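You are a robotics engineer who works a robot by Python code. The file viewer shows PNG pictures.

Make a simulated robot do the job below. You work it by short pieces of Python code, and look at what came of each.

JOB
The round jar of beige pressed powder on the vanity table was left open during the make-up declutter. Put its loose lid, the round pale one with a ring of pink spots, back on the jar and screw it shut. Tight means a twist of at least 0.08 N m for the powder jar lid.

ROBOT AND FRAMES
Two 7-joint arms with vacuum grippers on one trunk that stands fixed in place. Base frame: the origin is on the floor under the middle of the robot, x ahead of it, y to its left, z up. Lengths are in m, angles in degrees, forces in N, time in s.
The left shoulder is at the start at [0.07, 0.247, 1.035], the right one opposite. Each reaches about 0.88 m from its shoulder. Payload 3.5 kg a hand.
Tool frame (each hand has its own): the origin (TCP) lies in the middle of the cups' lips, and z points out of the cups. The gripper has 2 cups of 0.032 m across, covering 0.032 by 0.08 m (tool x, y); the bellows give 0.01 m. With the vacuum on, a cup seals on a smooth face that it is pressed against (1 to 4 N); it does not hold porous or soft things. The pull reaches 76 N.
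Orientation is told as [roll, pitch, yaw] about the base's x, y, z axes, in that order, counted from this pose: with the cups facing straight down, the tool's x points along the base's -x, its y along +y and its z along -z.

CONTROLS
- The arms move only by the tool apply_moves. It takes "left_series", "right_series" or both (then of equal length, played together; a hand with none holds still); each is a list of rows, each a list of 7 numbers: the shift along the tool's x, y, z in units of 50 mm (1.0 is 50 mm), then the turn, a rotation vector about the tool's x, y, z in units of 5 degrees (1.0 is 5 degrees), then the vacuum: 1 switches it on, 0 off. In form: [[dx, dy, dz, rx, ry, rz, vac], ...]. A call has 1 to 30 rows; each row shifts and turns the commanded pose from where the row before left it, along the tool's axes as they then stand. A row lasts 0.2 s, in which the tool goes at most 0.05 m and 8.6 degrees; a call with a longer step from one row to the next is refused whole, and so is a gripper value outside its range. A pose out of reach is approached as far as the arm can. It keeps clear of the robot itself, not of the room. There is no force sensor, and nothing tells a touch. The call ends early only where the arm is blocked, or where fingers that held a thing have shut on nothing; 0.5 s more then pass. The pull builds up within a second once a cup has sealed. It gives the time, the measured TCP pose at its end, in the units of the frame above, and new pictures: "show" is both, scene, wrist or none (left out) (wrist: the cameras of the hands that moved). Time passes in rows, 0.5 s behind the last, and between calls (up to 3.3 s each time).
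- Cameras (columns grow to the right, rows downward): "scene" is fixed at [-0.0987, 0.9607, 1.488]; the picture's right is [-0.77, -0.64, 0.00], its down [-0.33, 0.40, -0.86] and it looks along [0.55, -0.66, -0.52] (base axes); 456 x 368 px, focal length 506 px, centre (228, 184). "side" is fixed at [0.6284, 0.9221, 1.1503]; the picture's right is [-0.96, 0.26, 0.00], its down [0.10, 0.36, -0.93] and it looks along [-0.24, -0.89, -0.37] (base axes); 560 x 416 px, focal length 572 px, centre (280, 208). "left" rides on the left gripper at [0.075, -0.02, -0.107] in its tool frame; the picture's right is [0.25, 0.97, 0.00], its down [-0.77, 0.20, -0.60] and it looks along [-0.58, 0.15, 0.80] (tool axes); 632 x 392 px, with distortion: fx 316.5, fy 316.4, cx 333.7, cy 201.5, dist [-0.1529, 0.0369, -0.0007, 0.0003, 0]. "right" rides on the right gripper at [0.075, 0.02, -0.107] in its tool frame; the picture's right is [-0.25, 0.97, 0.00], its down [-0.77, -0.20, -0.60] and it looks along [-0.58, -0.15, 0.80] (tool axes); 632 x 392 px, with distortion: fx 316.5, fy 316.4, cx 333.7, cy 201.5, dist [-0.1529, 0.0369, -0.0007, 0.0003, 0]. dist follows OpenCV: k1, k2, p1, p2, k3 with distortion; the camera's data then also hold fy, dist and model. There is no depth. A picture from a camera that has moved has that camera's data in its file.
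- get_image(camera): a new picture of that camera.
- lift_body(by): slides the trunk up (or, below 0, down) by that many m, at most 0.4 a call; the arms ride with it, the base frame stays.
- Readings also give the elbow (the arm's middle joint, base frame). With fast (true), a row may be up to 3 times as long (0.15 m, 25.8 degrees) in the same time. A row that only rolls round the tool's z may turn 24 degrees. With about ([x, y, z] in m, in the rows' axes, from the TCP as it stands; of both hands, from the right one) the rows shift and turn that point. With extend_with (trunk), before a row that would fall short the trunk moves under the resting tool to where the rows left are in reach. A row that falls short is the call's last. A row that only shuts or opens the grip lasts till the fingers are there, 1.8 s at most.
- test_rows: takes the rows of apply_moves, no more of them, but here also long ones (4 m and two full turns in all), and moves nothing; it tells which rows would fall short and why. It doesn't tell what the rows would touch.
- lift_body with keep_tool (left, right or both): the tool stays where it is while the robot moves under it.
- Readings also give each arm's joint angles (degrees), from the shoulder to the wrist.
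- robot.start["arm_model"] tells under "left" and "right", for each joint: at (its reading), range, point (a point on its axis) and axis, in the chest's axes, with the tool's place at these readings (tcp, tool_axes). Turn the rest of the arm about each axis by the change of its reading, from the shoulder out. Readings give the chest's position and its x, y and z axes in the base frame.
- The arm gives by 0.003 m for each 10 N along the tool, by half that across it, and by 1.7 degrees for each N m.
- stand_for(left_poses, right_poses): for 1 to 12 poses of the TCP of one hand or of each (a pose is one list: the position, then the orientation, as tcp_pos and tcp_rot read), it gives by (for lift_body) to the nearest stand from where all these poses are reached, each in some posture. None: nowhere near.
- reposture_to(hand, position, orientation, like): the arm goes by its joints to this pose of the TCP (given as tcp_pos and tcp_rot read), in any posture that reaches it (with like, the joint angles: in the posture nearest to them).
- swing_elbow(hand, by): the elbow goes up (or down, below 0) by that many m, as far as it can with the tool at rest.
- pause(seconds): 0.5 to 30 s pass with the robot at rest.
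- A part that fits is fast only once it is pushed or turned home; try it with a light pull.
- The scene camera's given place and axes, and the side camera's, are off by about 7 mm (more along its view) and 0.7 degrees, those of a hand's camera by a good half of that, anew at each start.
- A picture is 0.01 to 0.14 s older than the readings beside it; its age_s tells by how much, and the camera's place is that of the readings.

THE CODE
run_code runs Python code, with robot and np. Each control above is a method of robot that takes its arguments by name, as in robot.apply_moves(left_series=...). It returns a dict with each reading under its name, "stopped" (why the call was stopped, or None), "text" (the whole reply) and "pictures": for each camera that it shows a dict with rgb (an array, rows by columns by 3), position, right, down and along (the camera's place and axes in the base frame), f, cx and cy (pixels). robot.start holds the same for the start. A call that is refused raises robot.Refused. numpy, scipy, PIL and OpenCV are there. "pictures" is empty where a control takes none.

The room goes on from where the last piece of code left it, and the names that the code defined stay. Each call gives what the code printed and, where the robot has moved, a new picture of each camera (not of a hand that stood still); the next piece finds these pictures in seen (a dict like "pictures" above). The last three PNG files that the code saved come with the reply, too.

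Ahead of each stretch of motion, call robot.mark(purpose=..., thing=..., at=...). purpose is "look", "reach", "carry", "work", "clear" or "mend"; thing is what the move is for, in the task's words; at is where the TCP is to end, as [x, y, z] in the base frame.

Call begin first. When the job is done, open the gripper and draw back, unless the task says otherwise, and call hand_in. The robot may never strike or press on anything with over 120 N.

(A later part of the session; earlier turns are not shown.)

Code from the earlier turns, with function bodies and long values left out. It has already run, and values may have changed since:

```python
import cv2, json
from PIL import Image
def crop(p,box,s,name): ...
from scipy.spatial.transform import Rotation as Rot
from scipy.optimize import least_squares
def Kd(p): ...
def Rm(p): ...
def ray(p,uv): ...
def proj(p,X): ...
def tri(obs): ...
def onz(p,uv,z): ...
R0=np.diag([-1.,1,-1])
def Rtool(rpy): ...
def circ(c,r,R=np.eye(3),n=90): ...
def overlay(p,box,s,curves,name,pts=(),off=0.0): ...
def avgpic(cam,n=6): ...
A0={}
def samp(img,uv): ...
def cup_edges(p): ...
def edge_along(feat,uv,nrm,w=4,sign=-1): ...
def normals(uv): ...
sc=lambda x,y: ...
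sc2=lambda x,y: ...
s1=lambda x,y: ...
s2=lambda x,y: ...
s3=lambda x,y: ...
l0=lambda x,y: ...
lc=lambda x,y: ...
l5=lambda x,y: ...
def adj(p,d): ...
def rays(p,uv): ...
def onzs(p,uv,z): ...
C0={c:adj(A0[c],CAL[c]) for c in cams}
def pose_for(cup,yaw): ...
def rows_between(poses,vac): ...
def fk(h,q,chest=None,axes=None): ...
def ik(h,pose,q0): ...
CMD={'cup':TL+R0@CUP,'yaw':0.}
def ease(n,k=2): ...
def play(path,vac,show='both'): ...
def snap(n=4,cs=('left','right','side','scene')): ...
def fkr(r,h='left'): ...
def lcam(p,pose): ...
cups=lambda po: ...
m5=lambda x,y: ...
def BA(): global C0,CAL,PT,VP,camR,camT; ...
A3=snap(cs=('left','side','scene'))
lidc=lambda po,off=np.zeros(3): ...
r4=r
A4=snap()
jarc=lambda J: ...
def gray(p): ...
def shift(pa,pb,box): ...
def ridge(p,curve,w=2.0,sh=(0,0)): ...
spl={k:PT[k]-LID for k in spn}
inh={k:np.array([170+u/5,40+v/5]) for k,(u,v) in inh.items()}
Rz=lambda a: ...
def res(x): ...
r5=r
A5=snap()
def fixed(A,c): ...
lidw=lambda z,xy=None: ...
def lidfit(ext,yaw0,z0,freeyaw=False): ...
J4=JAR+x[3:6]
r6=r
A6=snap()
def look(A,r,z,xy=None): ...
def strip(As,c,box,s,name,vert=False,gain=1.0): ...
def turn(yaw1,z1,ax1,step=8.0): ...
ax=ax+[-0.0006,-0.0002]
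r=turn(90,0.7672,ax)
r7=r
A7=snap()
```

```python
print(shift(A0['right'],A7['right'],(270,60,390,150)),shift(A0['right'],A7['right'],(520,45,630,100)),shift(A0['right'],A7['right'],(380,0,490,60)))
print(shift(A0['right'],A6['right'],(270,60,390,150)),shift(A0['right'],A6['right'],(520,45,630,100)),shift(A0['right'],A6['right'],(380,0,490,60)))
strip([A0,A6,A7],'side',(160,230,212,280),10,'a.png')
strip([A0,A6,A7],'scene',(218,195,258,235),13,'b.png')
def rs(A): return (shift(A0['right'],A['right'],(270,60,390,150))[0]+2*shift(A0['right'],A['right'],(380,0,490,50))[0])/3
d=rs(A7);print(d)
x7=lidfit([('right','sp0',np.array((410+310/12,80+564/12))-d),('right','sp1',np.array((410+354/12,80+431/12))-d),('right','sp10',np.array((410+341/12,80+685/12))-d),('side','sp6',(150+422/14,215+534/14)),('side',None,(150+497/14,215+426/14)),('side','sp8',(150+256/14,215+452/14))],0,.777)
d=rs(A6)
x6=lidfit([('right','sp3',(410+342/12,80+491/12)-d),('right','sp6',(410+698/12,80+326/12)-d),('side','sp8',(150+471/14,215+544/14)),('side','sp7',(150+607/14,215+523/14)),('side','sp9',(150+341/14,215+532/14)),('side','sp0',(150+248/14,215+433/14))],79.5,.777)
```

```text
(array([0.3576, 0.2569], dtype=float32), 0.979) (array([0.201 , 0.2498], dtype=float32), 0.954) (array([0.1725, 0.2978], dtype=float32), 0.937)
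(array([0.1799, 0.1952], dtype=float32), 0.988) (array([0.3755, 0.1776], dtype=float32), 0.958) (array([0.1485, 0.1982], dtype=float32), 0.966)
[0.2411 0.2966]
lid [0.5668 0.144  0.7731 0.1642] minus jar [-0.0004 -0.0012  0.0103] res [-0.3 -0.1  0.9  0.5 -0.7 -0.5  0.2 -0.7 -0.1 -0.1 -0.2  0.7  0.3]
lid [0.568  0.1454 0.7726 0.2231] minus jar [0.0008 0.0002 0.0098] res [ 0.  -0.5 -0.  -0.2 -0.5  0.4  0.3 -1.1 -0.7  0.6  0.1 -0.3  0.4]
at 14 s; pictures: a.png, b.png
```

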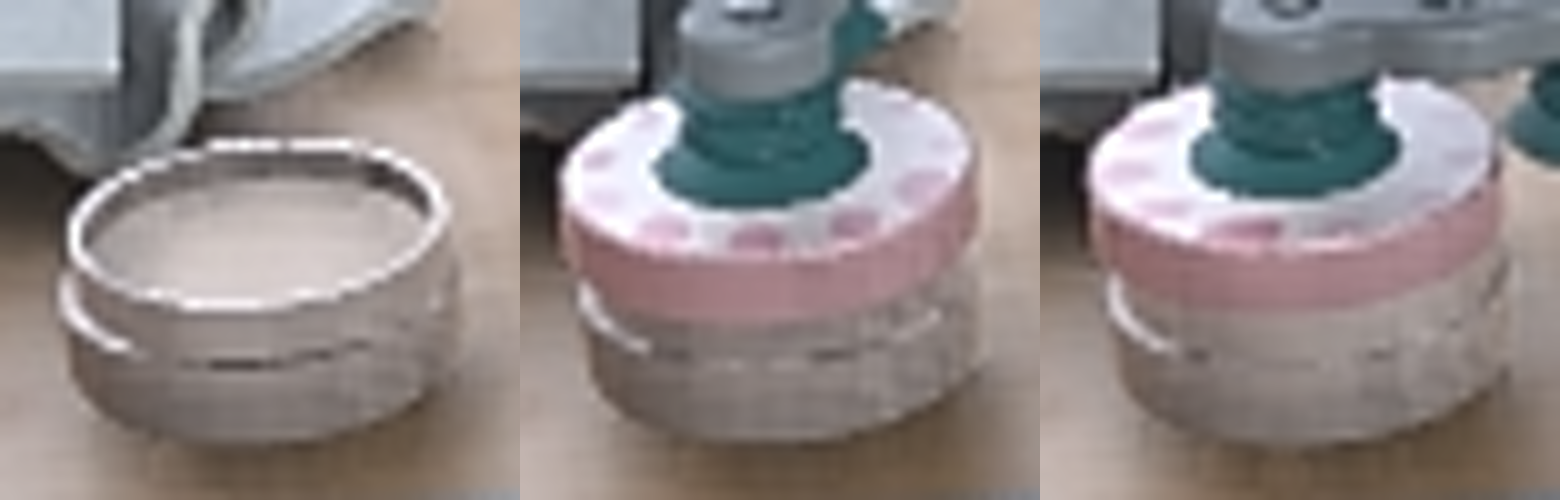

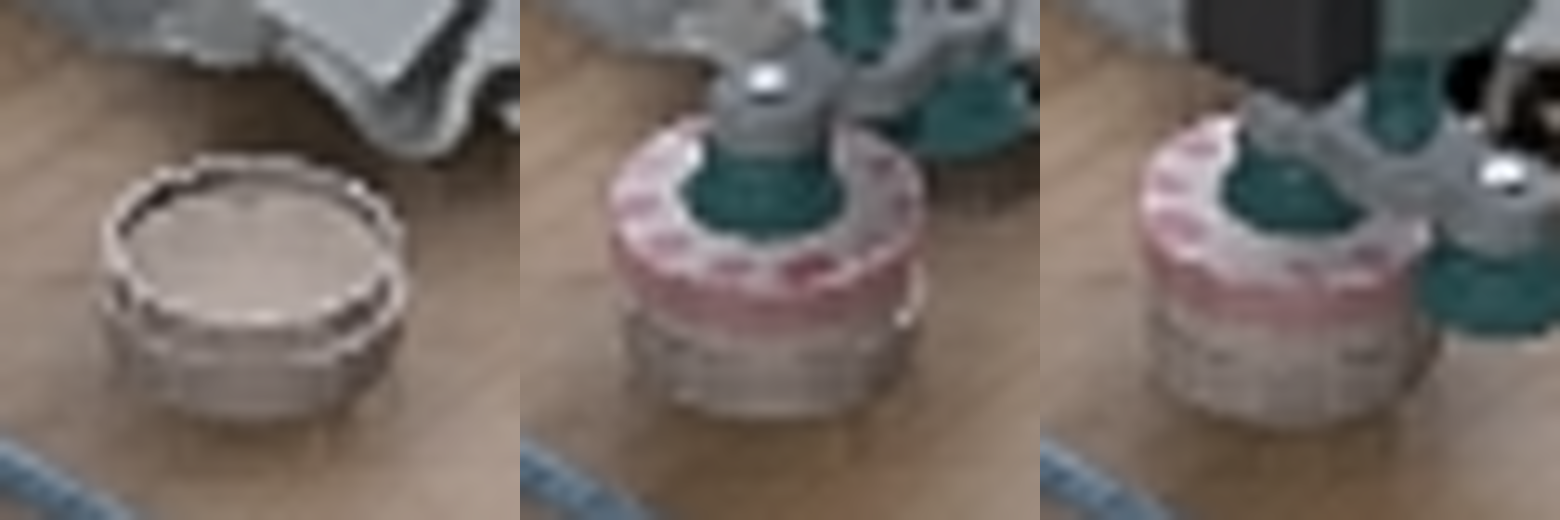

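```python
def spots(A,guess=None):
    im=np.asarray(A['left']['rgb'],float);f=(im[...,0]-im[...,1])/(im[...,0]+im[...,1]);out={}
    for k,rad in(('sp0',(10.5,7)),('sp1',(8,5.2)),('sp9',(13,9.2)),('sp10',(12.5,8.6))):
        c=np.array((guess or inh)[k],float);t=np.linspace(0,2*np.pi,49)[:-1]
        Q=Rz(13)[:2,:2];e0=np.c_[rad[0]*np.cos(t),rad[1]*np.sin(t)]@Q.T
        if k not in('sp0','sp1'): continue
        for it in range(4):
            uv=c+e0;e,g=edge_along(f,uv,normals(uv),3,-1);c=np.array(cv2.fitEllipse(e.astype(np.float32))[0])
        out[k]=c
    return out
def jaredge(A,L,J,sh=(0,0)):
    uv=proj(L,circ(np.r_[J[:2],.7418],.030,n=200))+sh;n=normals(uv)
    e,g=edge_along(np.asarray(A['left']['rgb'],float)[...,2],uv,n,3.5,-1)
    a=np.degrees(np.arctan2(n[:,0],-n[:,1]));ok=(a>-35)&(a<75)&(g>1.5)
    return e[ok]
def rel(A,r,zl,Lxy,rz=None,name=None):
    R=fkr(r)[1];s=spots(A);yaw=Rot.from_matrix(R@R0).as_euler('xyz',degrees=True)[2]
    s4=spots(A4);L=lcam(A['left'],(np.zeros(3),R))
    # bellows travel from the spots' shift
    Lc_=lcam(A['left'],(np.zeros(3),R0));P4={k:onz(Lc_,s4[k],.001) for k in s4}
    f=least_squares(lambda x:np.concatenate([proj(Lc_,P4[k]+[0,x[1],x[0]])[0]-s[k] for k in s]),[0,0.]);b=f.x[0]
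    lc=R@np.array([-.0008,-.0242+f.x[1],-.001-b]);T=np.r_[Lxy,zl]-lc;L=lcam(A['left'],(T,R))
    J=J4.copy()
    for it in range(2):
        e=jaredge(A,L,J);X=onzs(L,e,.7418)
        f2=least_squares(lambda x:(np.linalg.norm(X[:,:2]-x,axis=1)-.030)/.0002,J[:2],loss='soft_l1');J[:2]=f2.x
    print('bellows',f.x,'jar',J[:2],'lid-jar',np.array(Lxy)-J[:2],'rms',f2.fun.std()*.2)
    if name: overlay(L,(190,70,350,190),8,[e,circ(np.r_[J[:2],.7418],.030)],name)
    return J
rel(A4,r4,.8023,(.5659,.1455));rel(A5,r5,.7768,(.5661,.1450),name='a.png');rel(A6,r6,.7726,(.5680,.1454),name='b.png');rel(A7,r7,.7731,(.5668,.1440),name='c.png')
for A in(A4,A5,A6,A7): print(shift(A0['side'],A['side'],(164,266,210,279)),shift(A0['scene'],A['scene'],(224,223,252,231)))
```

```text
bellows [-0. -0.] jar [0.5666 0.145 ] lid-jar [-0.0007  0.0005] rms 0.1569814285538723
bellows [-0. -0.] jar [0.5665 0.145 ] lid-jar [-0.0004  0.    ] rms 0.05513116443738528
bellows [ 0.0003 -0.    ] jar [0.567  0.1445] lid-jar [0.001  0.0009] rms 0.07597332542214556
bellows [ 0.0016 -0.    ] jar [0.5665 0.146 ] lid-jar [ 0.0003 -0.002 ] rms 0.0658586749437267
(array([0.1044, 0.2484], dtype=float32), 0.897) (array([0.5984, 0.6997], dtype=float32), 0.689)
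(array([0.0976, 0.3413], dtype=float32), 0.834) (array([0.5419, 0.5342], dtype=float32), 0.822)
(array([-0.0654,  0.3077], dtype=float32), 0.853) (array([0.8524, 0.7828], dtype=float32), 0.325)
(array([0.5199, 0.6689], dtype=float32), 0.824) (array([0.481, 0.688], dtype=float32), 0.83)
at 14 s; pictures: a.png, b.png, c.png
```

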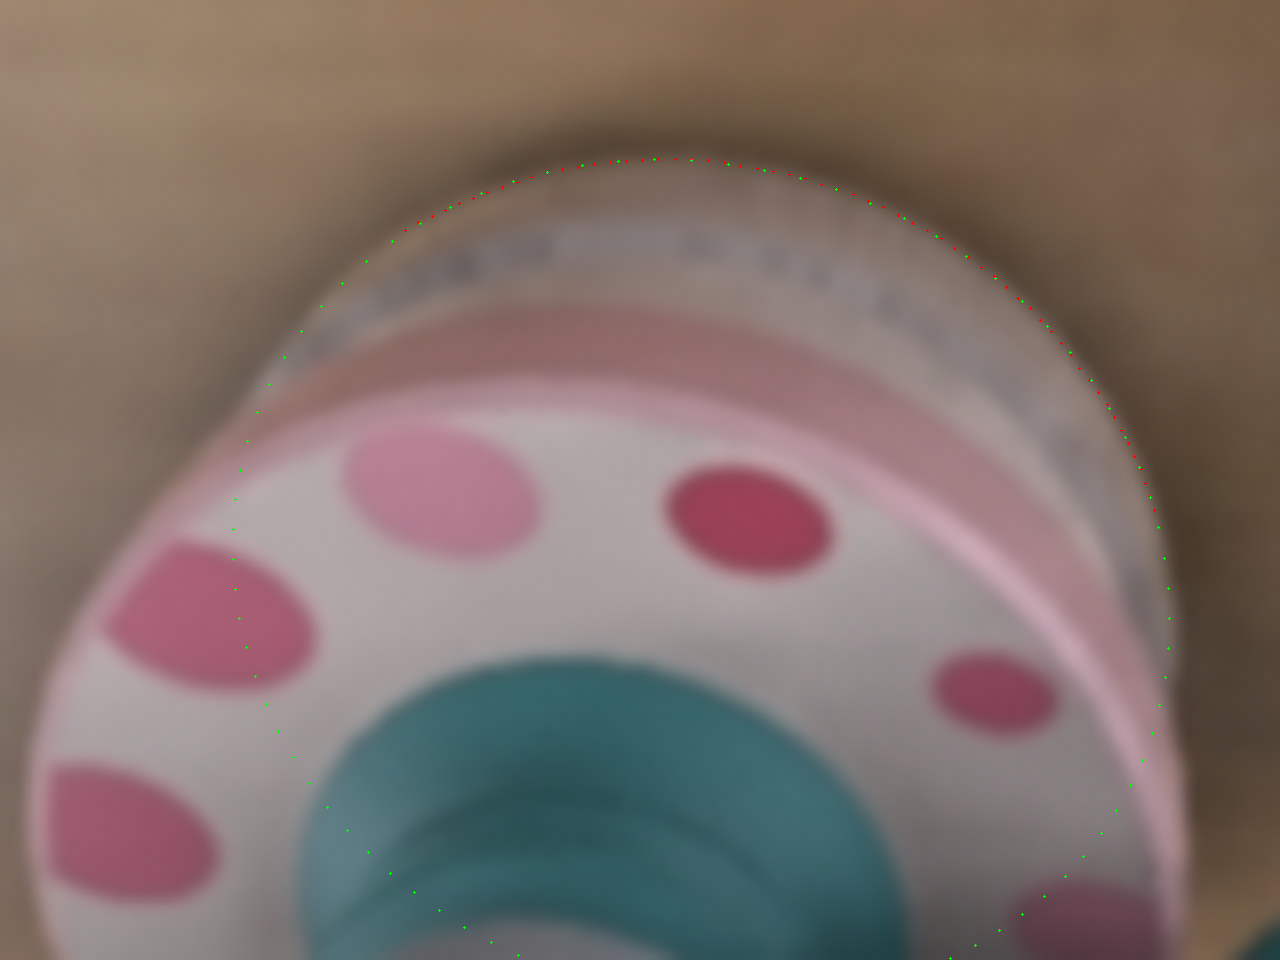

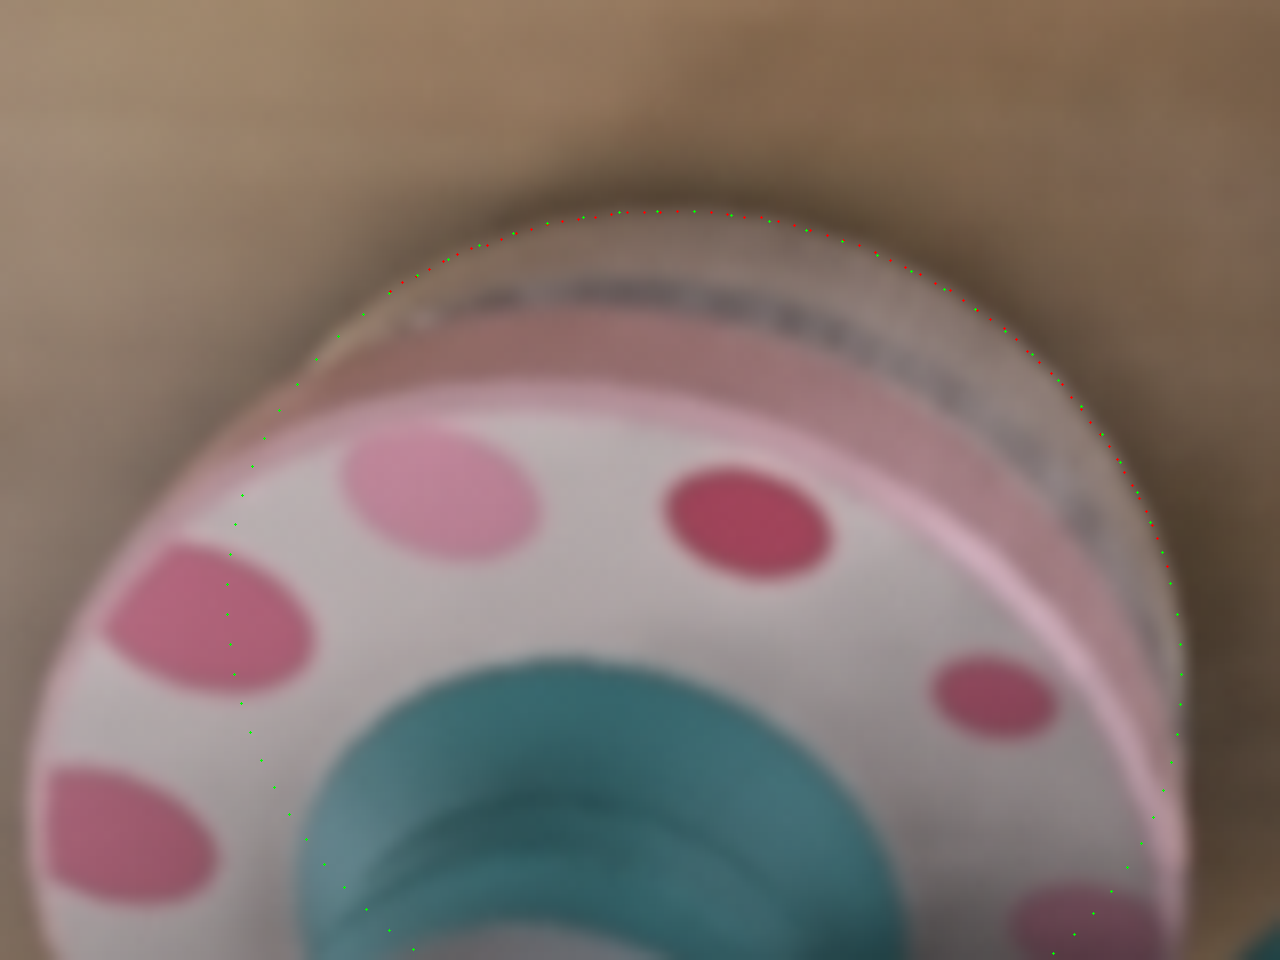

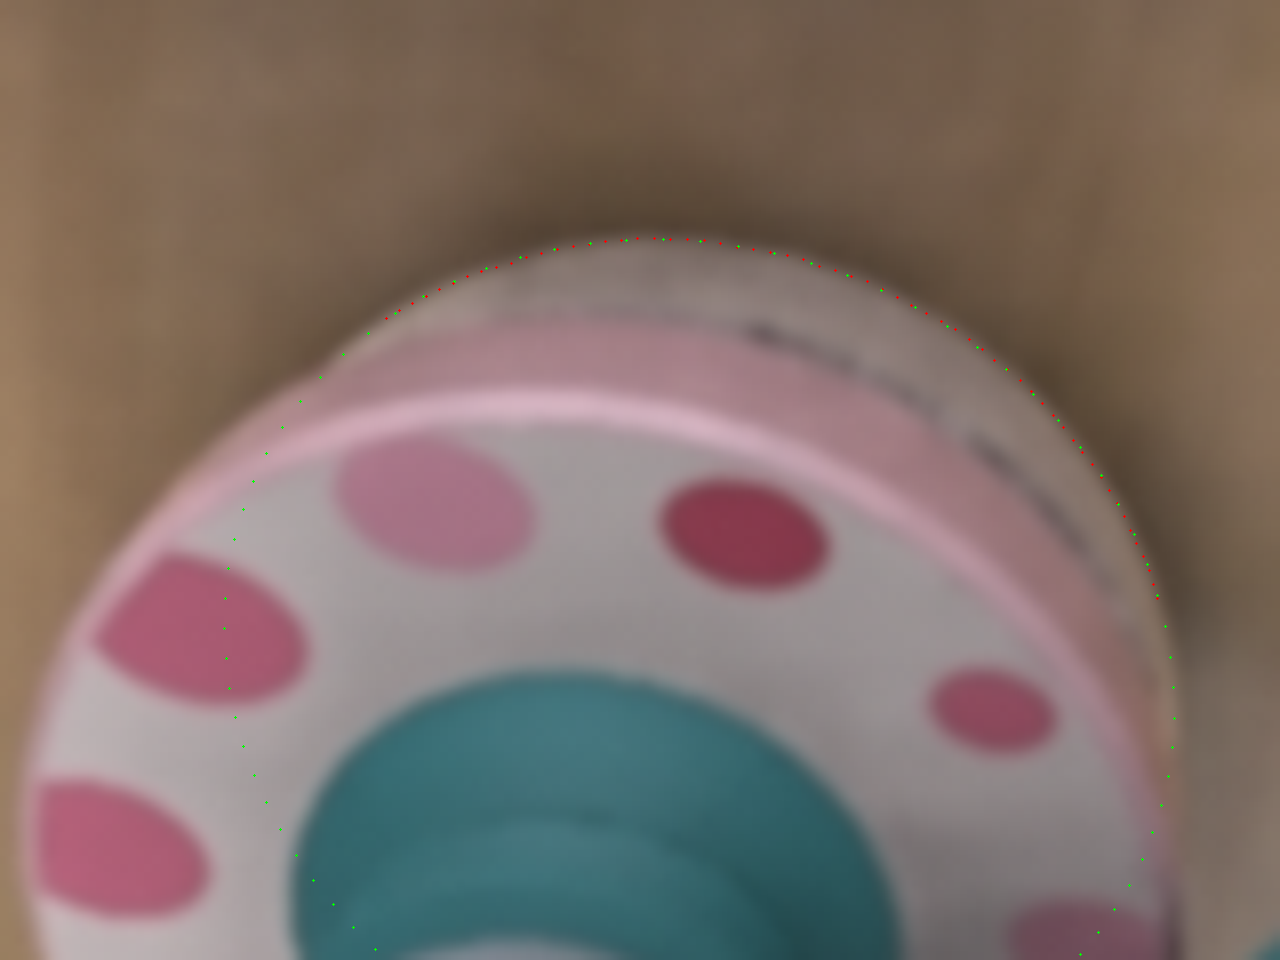

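```python
robot.mark(purpose='mend',thing='powder jar lid',at=pose_for(np.r_[ax,0.7748],90)[0].tolist())
r=play([(np.r_[ax,z],90) for z in(0.771,0.7748)],1);r8=r
A8=snap();look(A8,r,0.776)
```

```text
time: 15.3
left_tcp_pos: [0.5429, 0.1434, 0.777]
left_tcp_rot: [-0.5, 0.6, 89.8]
left_joint angles: [129.8, -2.9, 16.1, 101.2, 11.4, -28.2, 96.8]
left_elbow: [0.3632, 0.2199, 1.2365]
right_tcp_pos: [0.4598, 0.009, 1.0275]
right_tcp_rot: [0.0, 0.0, 0.0]
right_joint angles: [157.4, -6.4, 41.7, 97.3, 20.9, -59.9, 22.8]
right_elbow: [0.227, -0.1877, 1.3505]
left joints allow a turn about the tool's z of: [120.0, -90.0]
trunk travel left (down, up): [-0.53, 0.31]
chest position: [0.0007, -0.0004, 1.0355]
chest axes: [[1.0, 0.0001, 0.0001], [-0.0001, 1.0, 0.0001], [-0.0001, -0.0001, 1.0]]
stopped None
cmd tcp [0.5432 0.145  0.7748] fk [0.5431 0.1422 0.7784] [-0.5675  0.5703 89.7469]
at 15 s; pictures: scene, left, side, a.png, b.png, c.png
```

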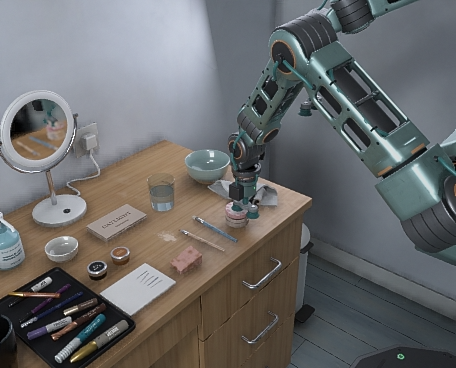

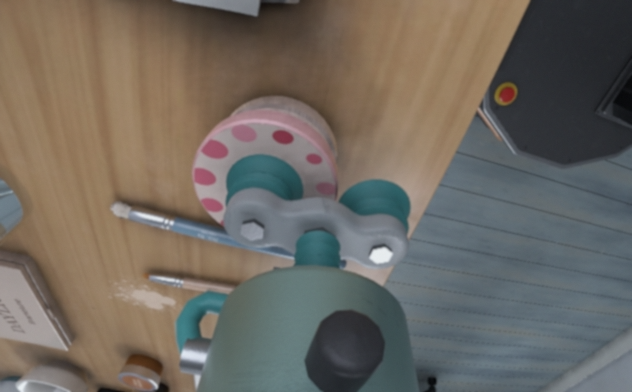

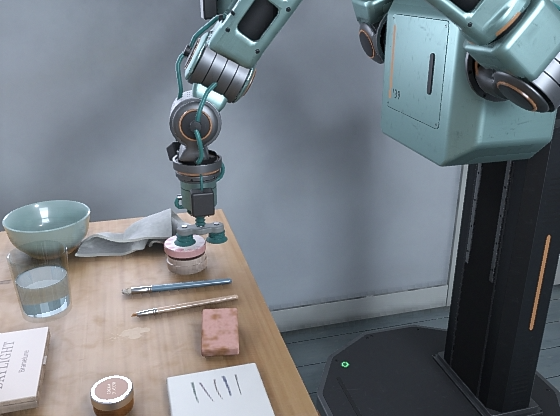

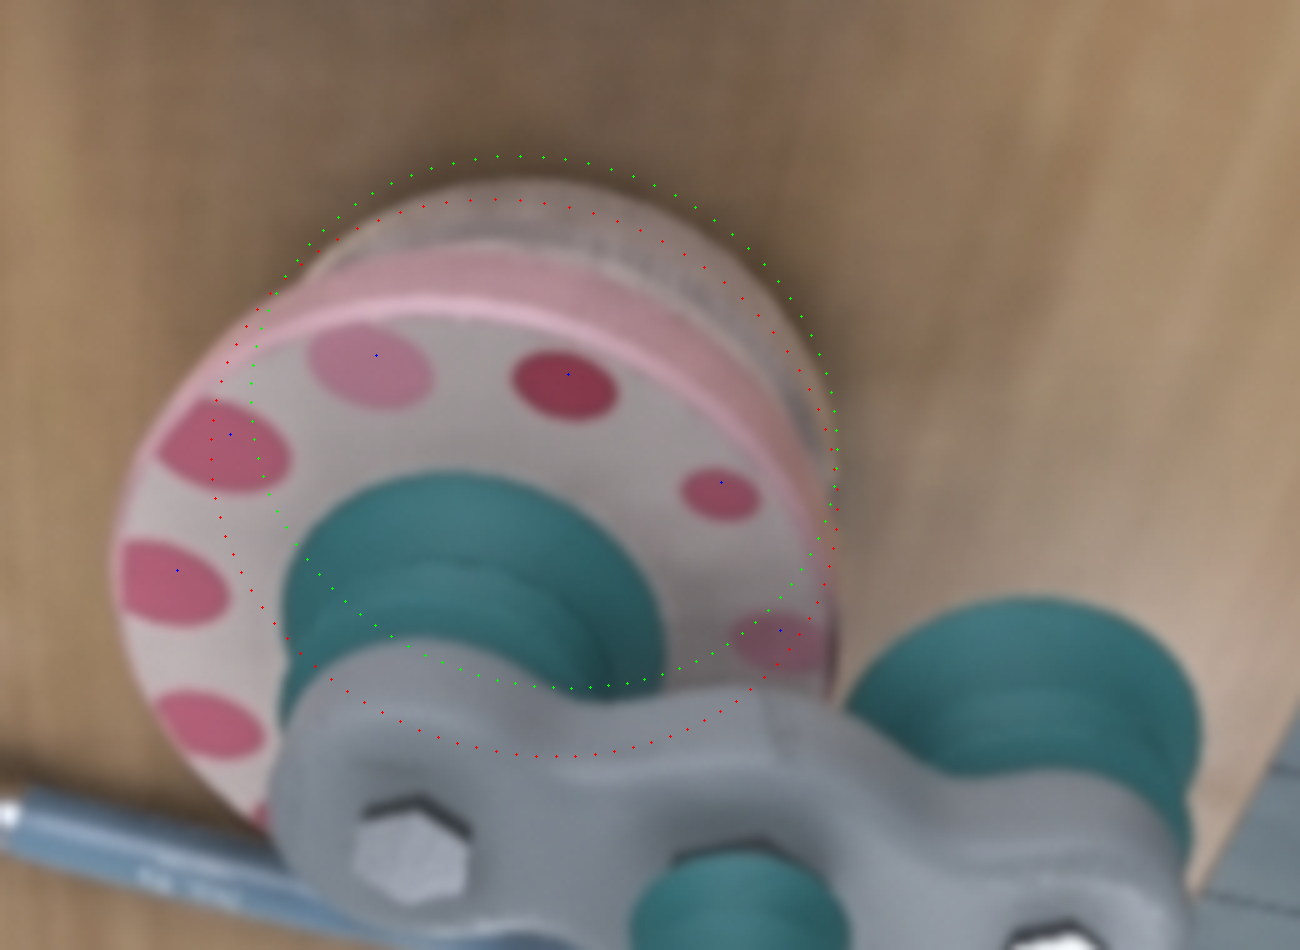

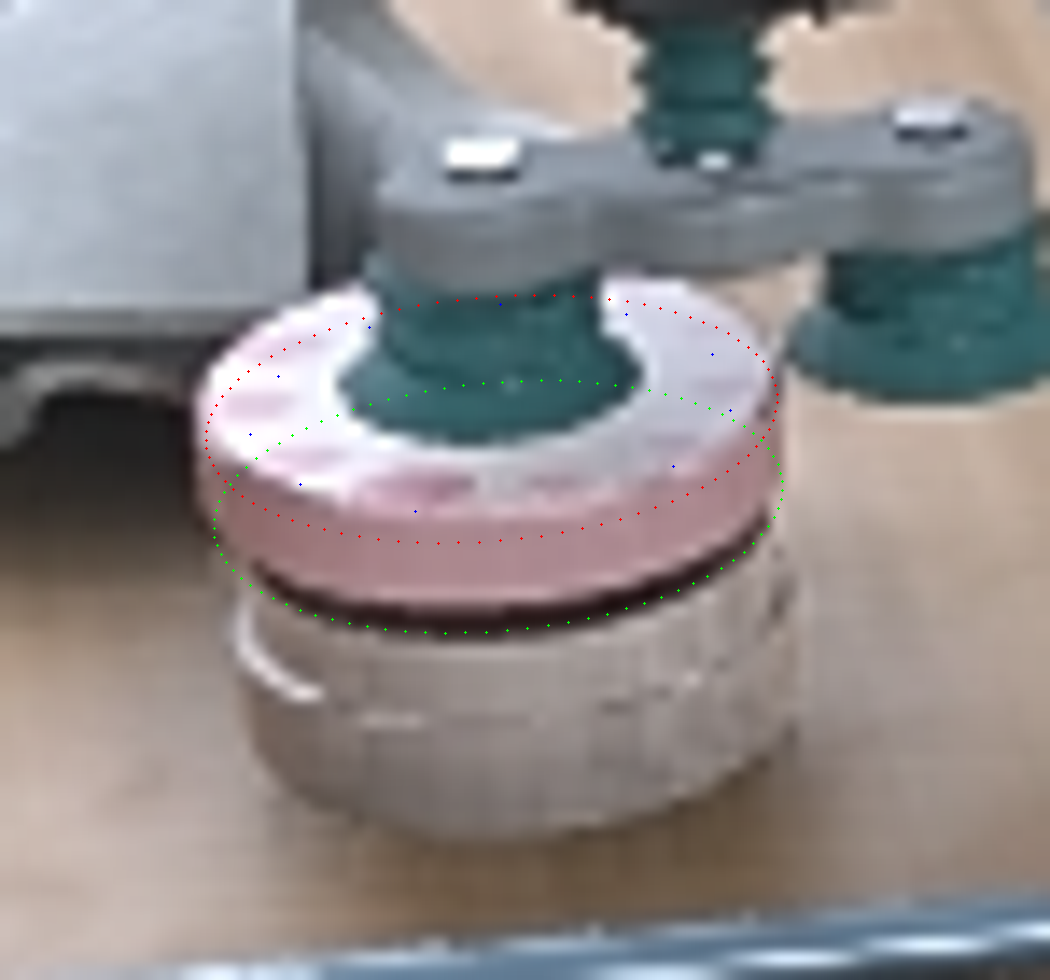

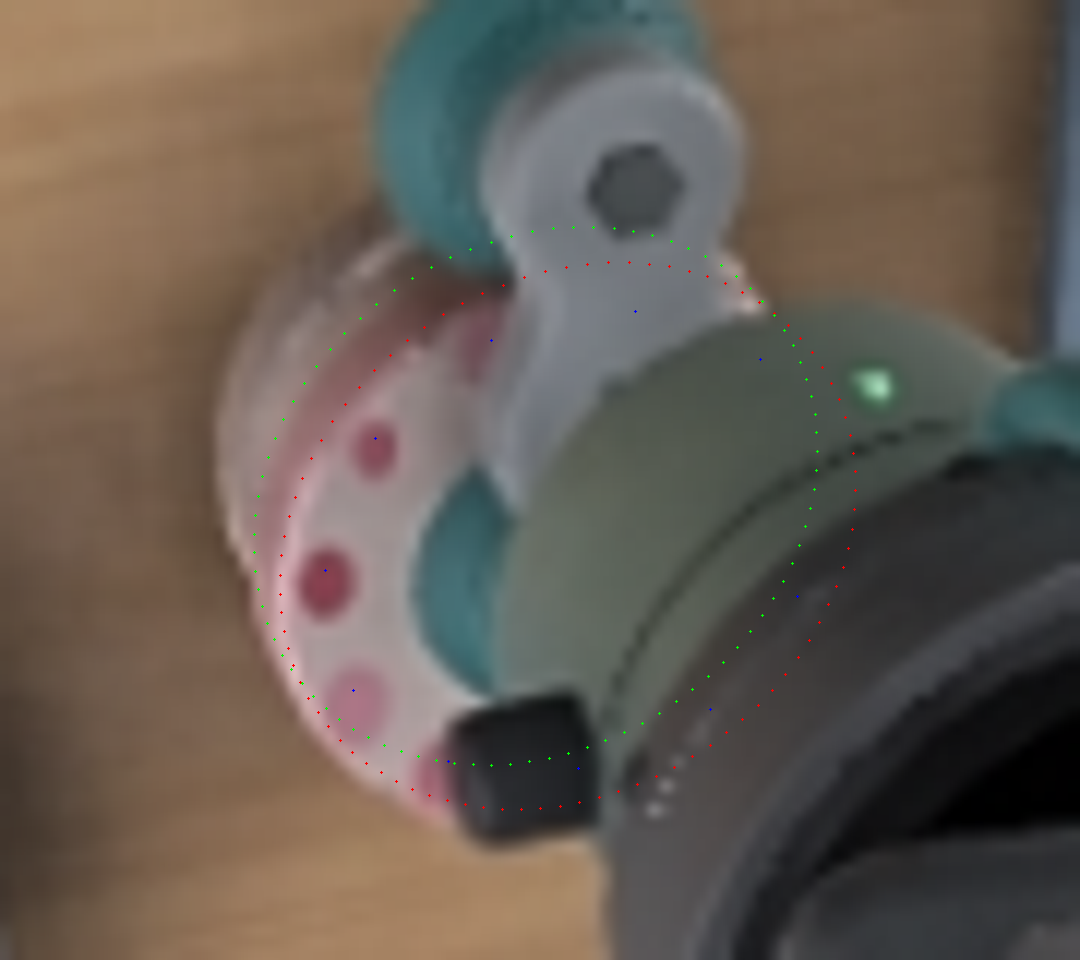

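```python
d=rs(A8)
x8=lidfit([('right','sp0',np.array((410+326/12,80+584/12))-d),('right','sp1',np.array((410+374/12,80+450/12))-d),('right','sp10',np.array((410+356/12,80+706/12))-d),('side','sp6',(150+413/14,215+488/14)),('side',None,(150+489/14,215+380/14)),('side','sp8',(150+250/14,215+405/14))],0,.777)
rel(A8,r8,x8[2],x8[:2])
ax=np.array([0.5666,0.1464]);a=CMD['cup'].copy();b=np.r_[ax,0.7722]
robot.mark(purpose='mend',thing='powder jar lid',at=pose_for(b,165)[0].tolist())
ss=ease(11,1)
r=play([(np.r_[(a+(b-a)*s)[:2],a[2]+(b[2]-a[2])*s**3],90+75*s) for s in ss],1);r9=r
A9=snap();look(A9,r,0.7755,np.array([.5662,.146]))
```

```text
lid [ 0.5671  0.1444  0.7788 -0.1394] minus jar [-0.     -0.0008  0.016 ] res [-0.1  0.1  0.5  0.6 -0.4 -0.3  0.4 -0.8  0.3  0.  -0.4  0.9 -0.3]
bellows [0.0018 0.    ] jar [0.5665 0.1465] lid-jar [ 0.0006 -0.002 ] rms 0.07488409247573728
time: 18.0
left_tcp_pos: [0.5602, 0.1225, 0.7736]
left_tcp_rot: [0.1, -0.1, 165.1]
left_joint angles: [123.2, 3.1, 30.2, 94.2, 30.9, -29.6, 163.9]
left_elbow: [0.3832, 0.2488, 1.2068]
right_tcp_pos: [0.46, 0.0089, 1.0273]
right_tcp_rot: [0.0, 0.0, 0.0]
right_joint angles: [157.4, -6.4, 41.7, 97.3, 20.9, -59.8, 22.8]
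right_elbow: [0.227, -0.1877, 1.3505]
left joints allow a turn about the tool's z of: [170.0, -20.0]
trunk travel left (down, up): [-0.53, 0.31]
chest position: [0.0009, -0.0005, 1.0355]
chest axes: [[1.0, 0.0, -0.0001], [0.0, 1.0, 0.0002], [0.0001, -0.0002, 1.0]]
stopped None
cmd tcp [0.5608 0.1229 0.7722] fk [0.561  0.122  0.7756] [ -0.0198  -0.0351 165.0401]
at 18 s; pictures: scene, left, side, a.png, b.png, c.png
```

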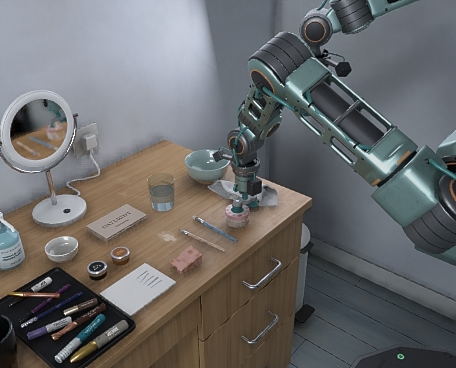

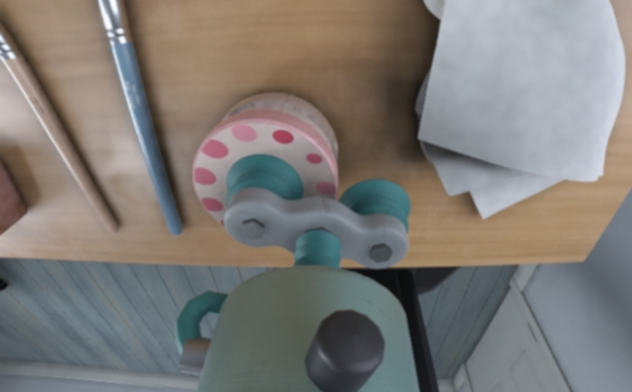

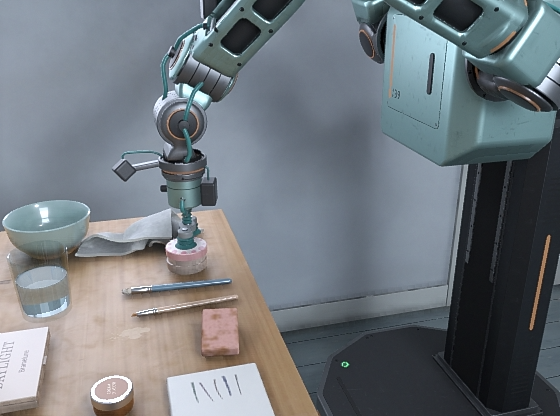

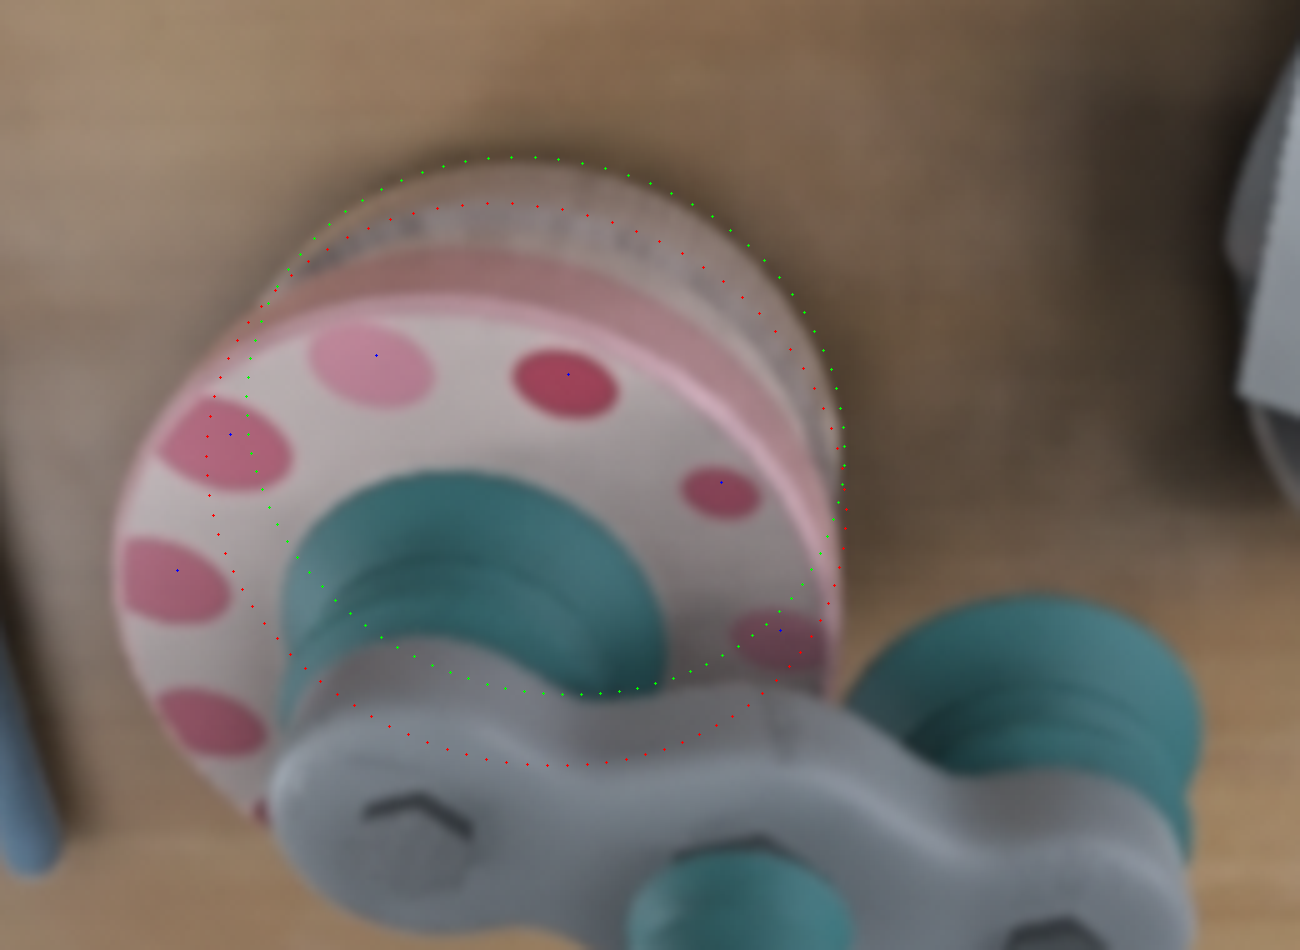

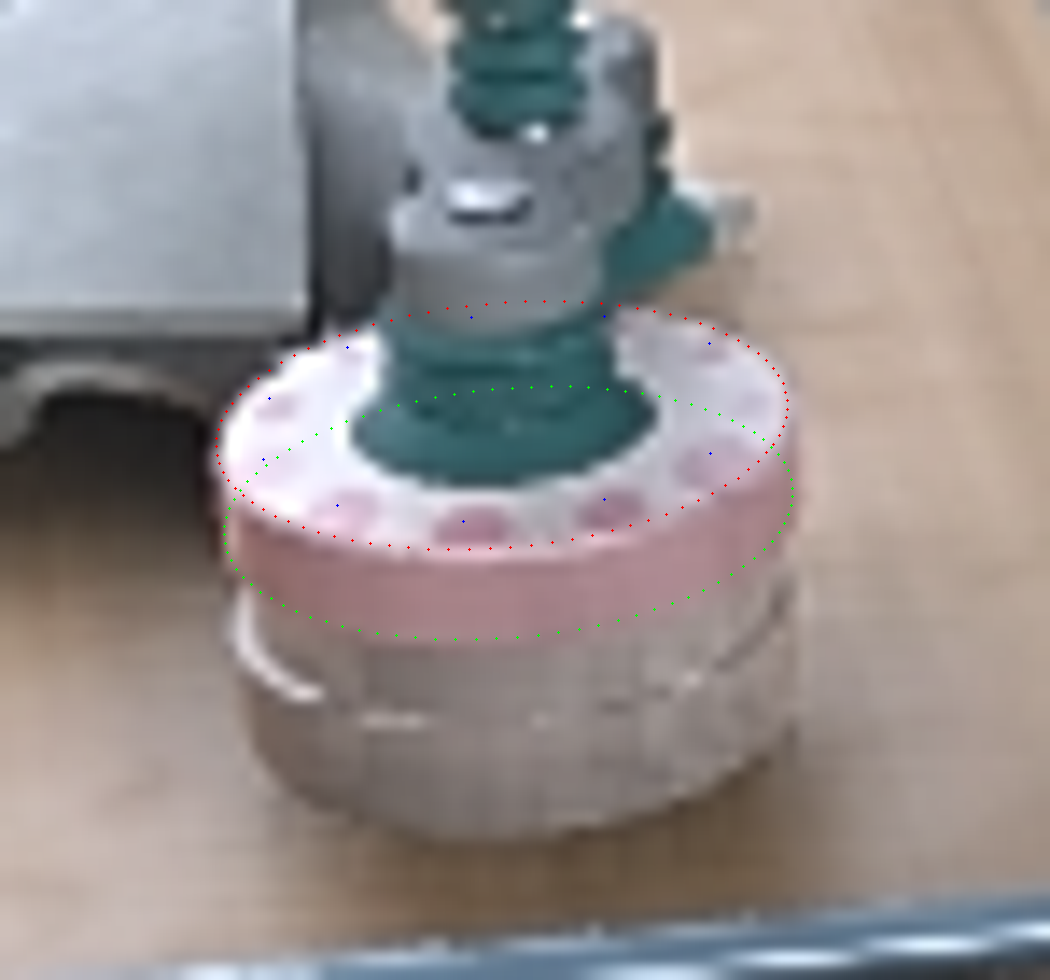

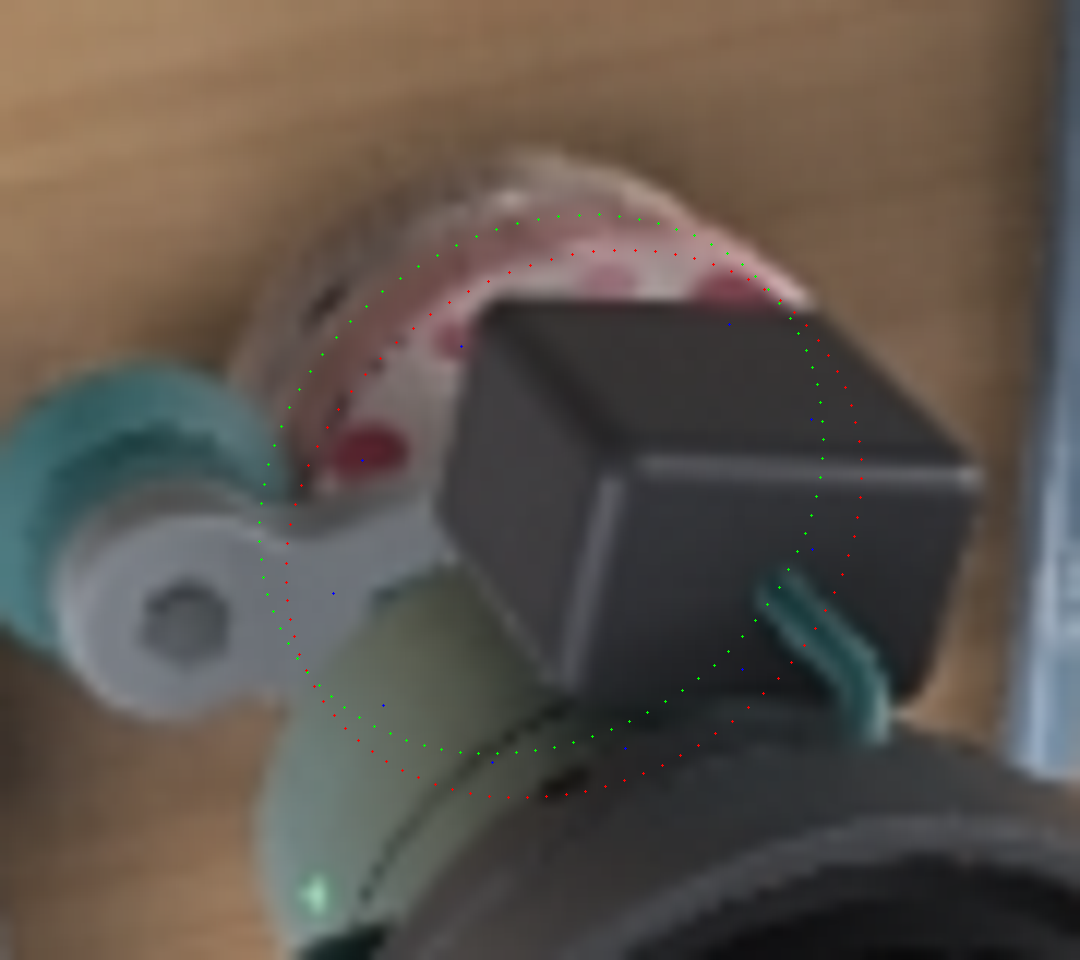

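```python
d=rs(A9);print(d)
x9=lidfit([('right','sp3',(410+368/12,80+451/12)-d),('side','sp8',(150+473/14,215+525/14)),('side','sp7',(150+609/14,215+509/14)),('side','sp9',(150+345/14,215+510/14)),('side','sp0',(150+277/14,215+408/14))],74.7,.777)
rel(A9,r9,x9[2],x9[:2],name='a.png')
for A in(A7,A8,A9): print(shift(A5['side'],A['side'],(164,268,210,279)),shift(A5['side'],A['side'],(163,258,175,272)),shift(A5['scene'],A['scene'],(224,224,252,231)))
# lid silhouette in the hand camera, in the tool frame
def lidsil(A):
    L=lcam(A['left'],(np.zeros(3),R0));im=np.asarray(A['left']['rgb'],float)
    return L,im
L,im=lidsil(A3)
c=R0@np.array([-.0008,-.0242,-.001]);pts=np.r_[proj(L,circ(c-[0,0,.001],.0303,n=300)),proj(L,circ(c-[0,0,.011],.0303,n=300))]
h=pts[cv2.convexHull(pts.astype(np.float32),returnPoints=False)[:,0]];n=normals(h)
e,g=edge_along(im[...,0]-im[...,1],h,n,2.5,-1);e2,g2=edge_along(im[...,2],h,n,2.5,-1)
E=np.r_[e[(h[:,0]>205)&(h[:,1]<170)],e2[(h[:,0]<198)]]
def rr(x):
    c=R0@np.array([x[0],x[1],-.001]);pts=np.r_[proj(L,circ(c-[0,0,.001],x[2],n=400)),proj(L,circ(c-[0,0,x[3]],x[2],n=400))]
    h=cv2.convexHull(pts.astype(np.float32));return np.r_[[cv2.pointPolygonTest(h,tuple(map(float,q)),True)/.5 for q in E],(x[3]-.011)/.0005]
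f=least_squares(rr,[-.0008,-.0242,.0303,.011],diff_step=[.05,.002,.002,.005],loss='soft_l1');print(f.x,f.fun.std())
strip([A5,A6,A9],'side',(160,230,212,280),10,'b.png')
```

```text
[ 0.0811 -0.0781]
lid [0.5656 0.1467 0.775  0.0011] minus jar [-0.0016  0.0015  0.0122] res [-0.  -0.1 -0.6  0.8  0.8 -0.6 -0.1  0.4 -0.2 -0.7  0. ]
bellows [0.0015 0.    ] jar [0.5658 0.1461] lid-jar [-0.0002  0.0006] rms 0.06483974786917297
(array([0.6674, 0.2404], dtype=float32), 0.952) (array([0.5868, 0.0582], dtype=float32), 0.927) (array([-0.3045,  0.256 ], dtype=float32), 0.782)
(array([0.3149, 0.4817], dtype=float32), 0.81) (array([0.2319, 0.2178], dtype=float32), 0.854) (array([-0.714 , -0.0214], dtype=float32), 0.909)
(array([0.3436, 0.4579], dtype=float32), 0.817) (array([0.2741, 0.225 ], dtype=float32), 0.874) (array([-0.3389,  0.1628], dtype=float32), 0.687)
[-0.0009 -0.0244  0.0306  0.0111] 0.34420628085317934
at 18 s; pictures: a.png, b.png
```

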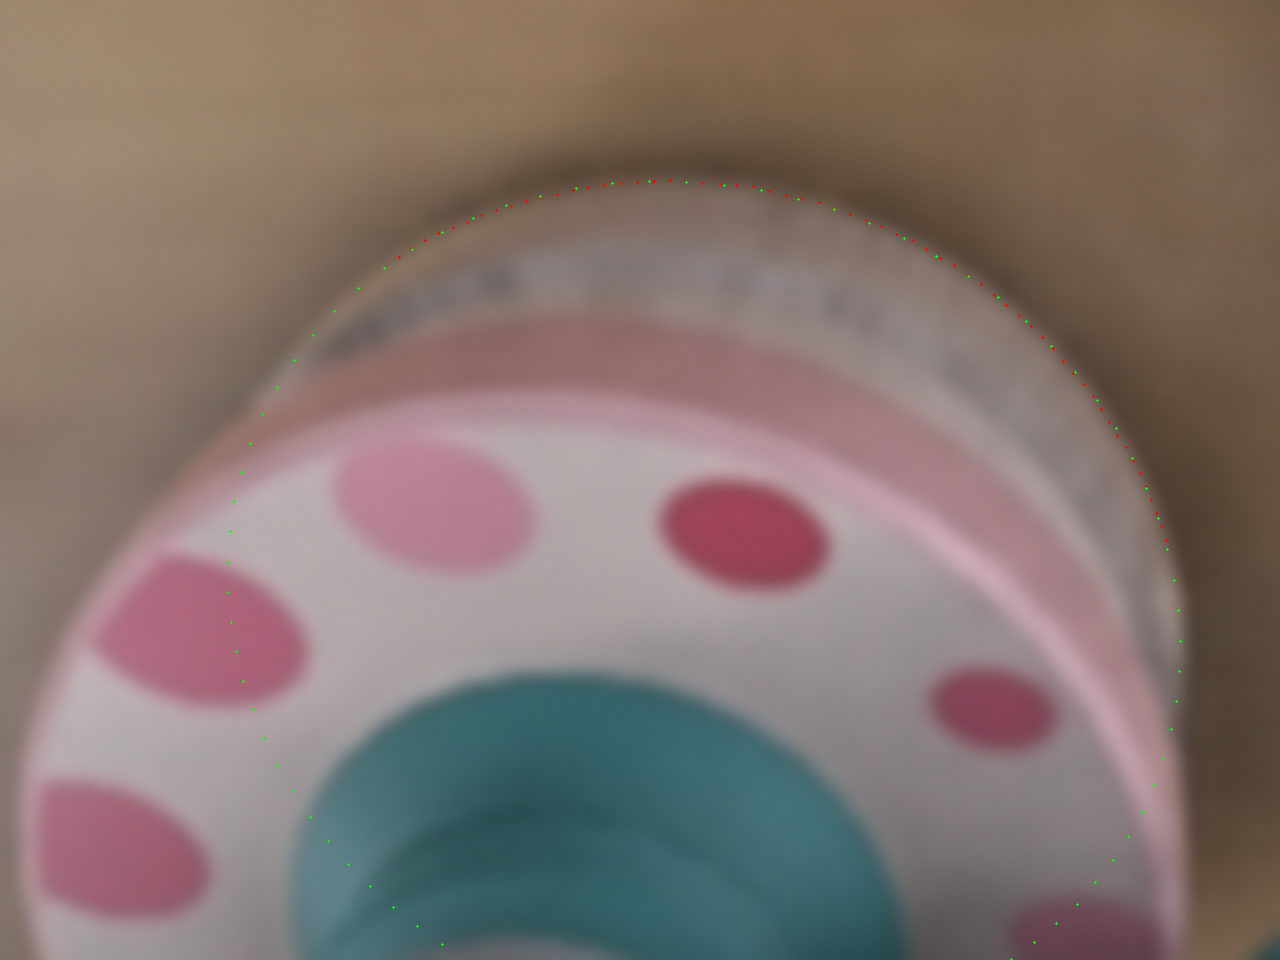

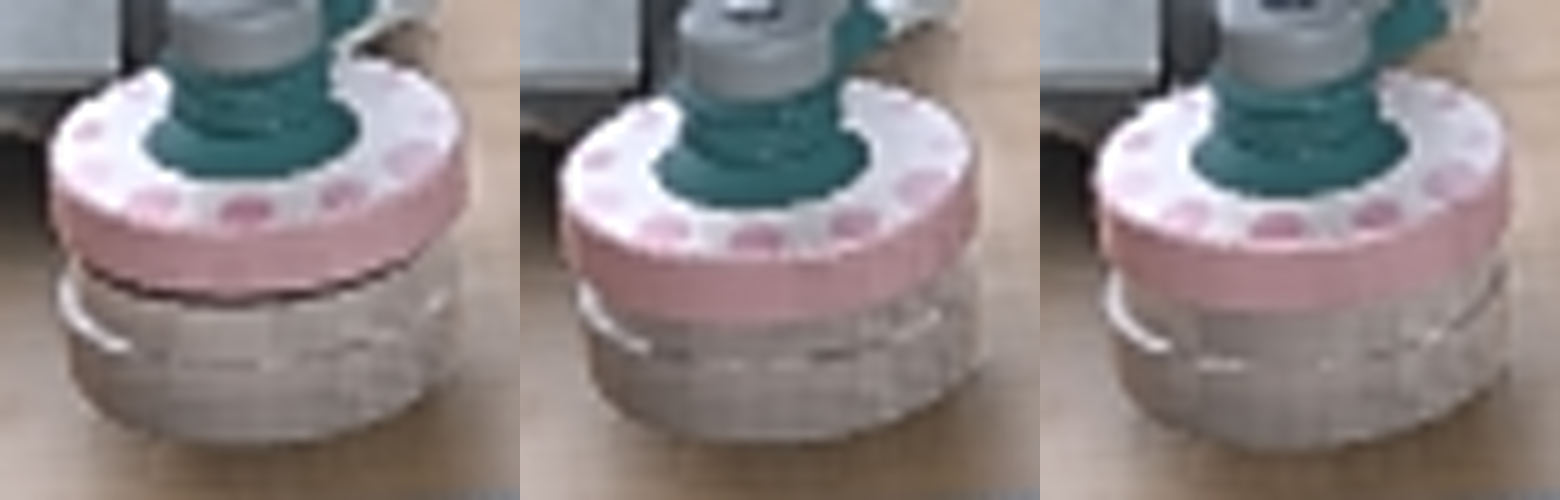

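```python
ax=ax+[0.0004,-0.0008]
robot.mark(purpose='carry',thing='powder jar lid',at=pose_for(np.r_[ax,0.7708],165)[0].tolist())
r=play([(np.r_[ax,0.7708],165)],1);r10=r
A10=snap()
def track(Aa,Ab,xa):
    ds=shift(Aa['side'],Ab['side'],(170,240,203,256))[0]
    dr=shift(Aa['right'],Ab['right'],(418,112,446,136))[0]-(rs(Ab)-rs(Aa))
    dc=shift(Aa['scene'],Ab['scene'],(228,204,247,218))[0]
    f=least_squares(lambda x:np.r_[proj(C0['side'],xa[:3]+x)[0]-proj(C0['side'],xa[:3])[0]-ds,proj(C0['right'],xa[:3]+[-.01,-.035,.01]+x)[0]-proj(C0['right'],xa[:3]+[-.01,-.035,.01])[0]-dr,proj(C0['scene'],xa[:3]+x)[0]-proj(C0['scene'],xa[:3])[0]-dc],np.zeros(3))
    print('moved',f.x,f.fun.round(2));return xa[:3]+f.x
x10=track(A9,A10,x9);print(x10);rel(A10,r10,x10[2],x10[:2])
strip([A9,A10],'side',(160,230,212,280),12,'b.png')
```

```text
time: 18.5
left_tcp_pos: [0.56, 0.1209, 0.7717]
left_tcp_rot: [0.2, 0.0, 165.0]
left_joint angles: [122.9, 2.9, 30.3, 94.0, 30.8, -29.5, 164.0]
left_elbow: [0.3843, 0.2475, 1.2055]
right_tcp_pos: [0.46, 0.009, 1.0273]
right_tcp_rot: [0.0, 0.0, 0.0]
right_joint angles: [157.4, -6.4, 41.7, 97.3, 20.9, -59.8, 22.8]
right_elbow: [0.227, -0.1877, 1.3505]
left joints allow a turn about the tool's z of: [170.0, -20.0]
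trunk travel left (down, up): [-0.53, 0.31]
chest position: [0.0009, -0.0004, 1.0355]
chest axes: [[1.0, 0.0, -0.0001], [0.0, 1.0, 0.0001], [0.0001, -0.0001, 1.0]]
stopped None
cmd tcp [0.5612 0.1221 0.7708] fk [0.561  0.1198 0.7736] [  0.0945  -0.026  164.9581]
moved [ 0.0004 -0.0018 -0.0015] [-0.08  0.01  0.01 -0.08  0.02 -0.09]
[0.5659 0.1449 0.7734]
bellows [0.0014 0.    ] jar [0.5657 0.1458] lid-jar [ 0.0002 -0.0009] rms 0.07916308586218836
at 19 s; pictures: scene, side, b.png
```

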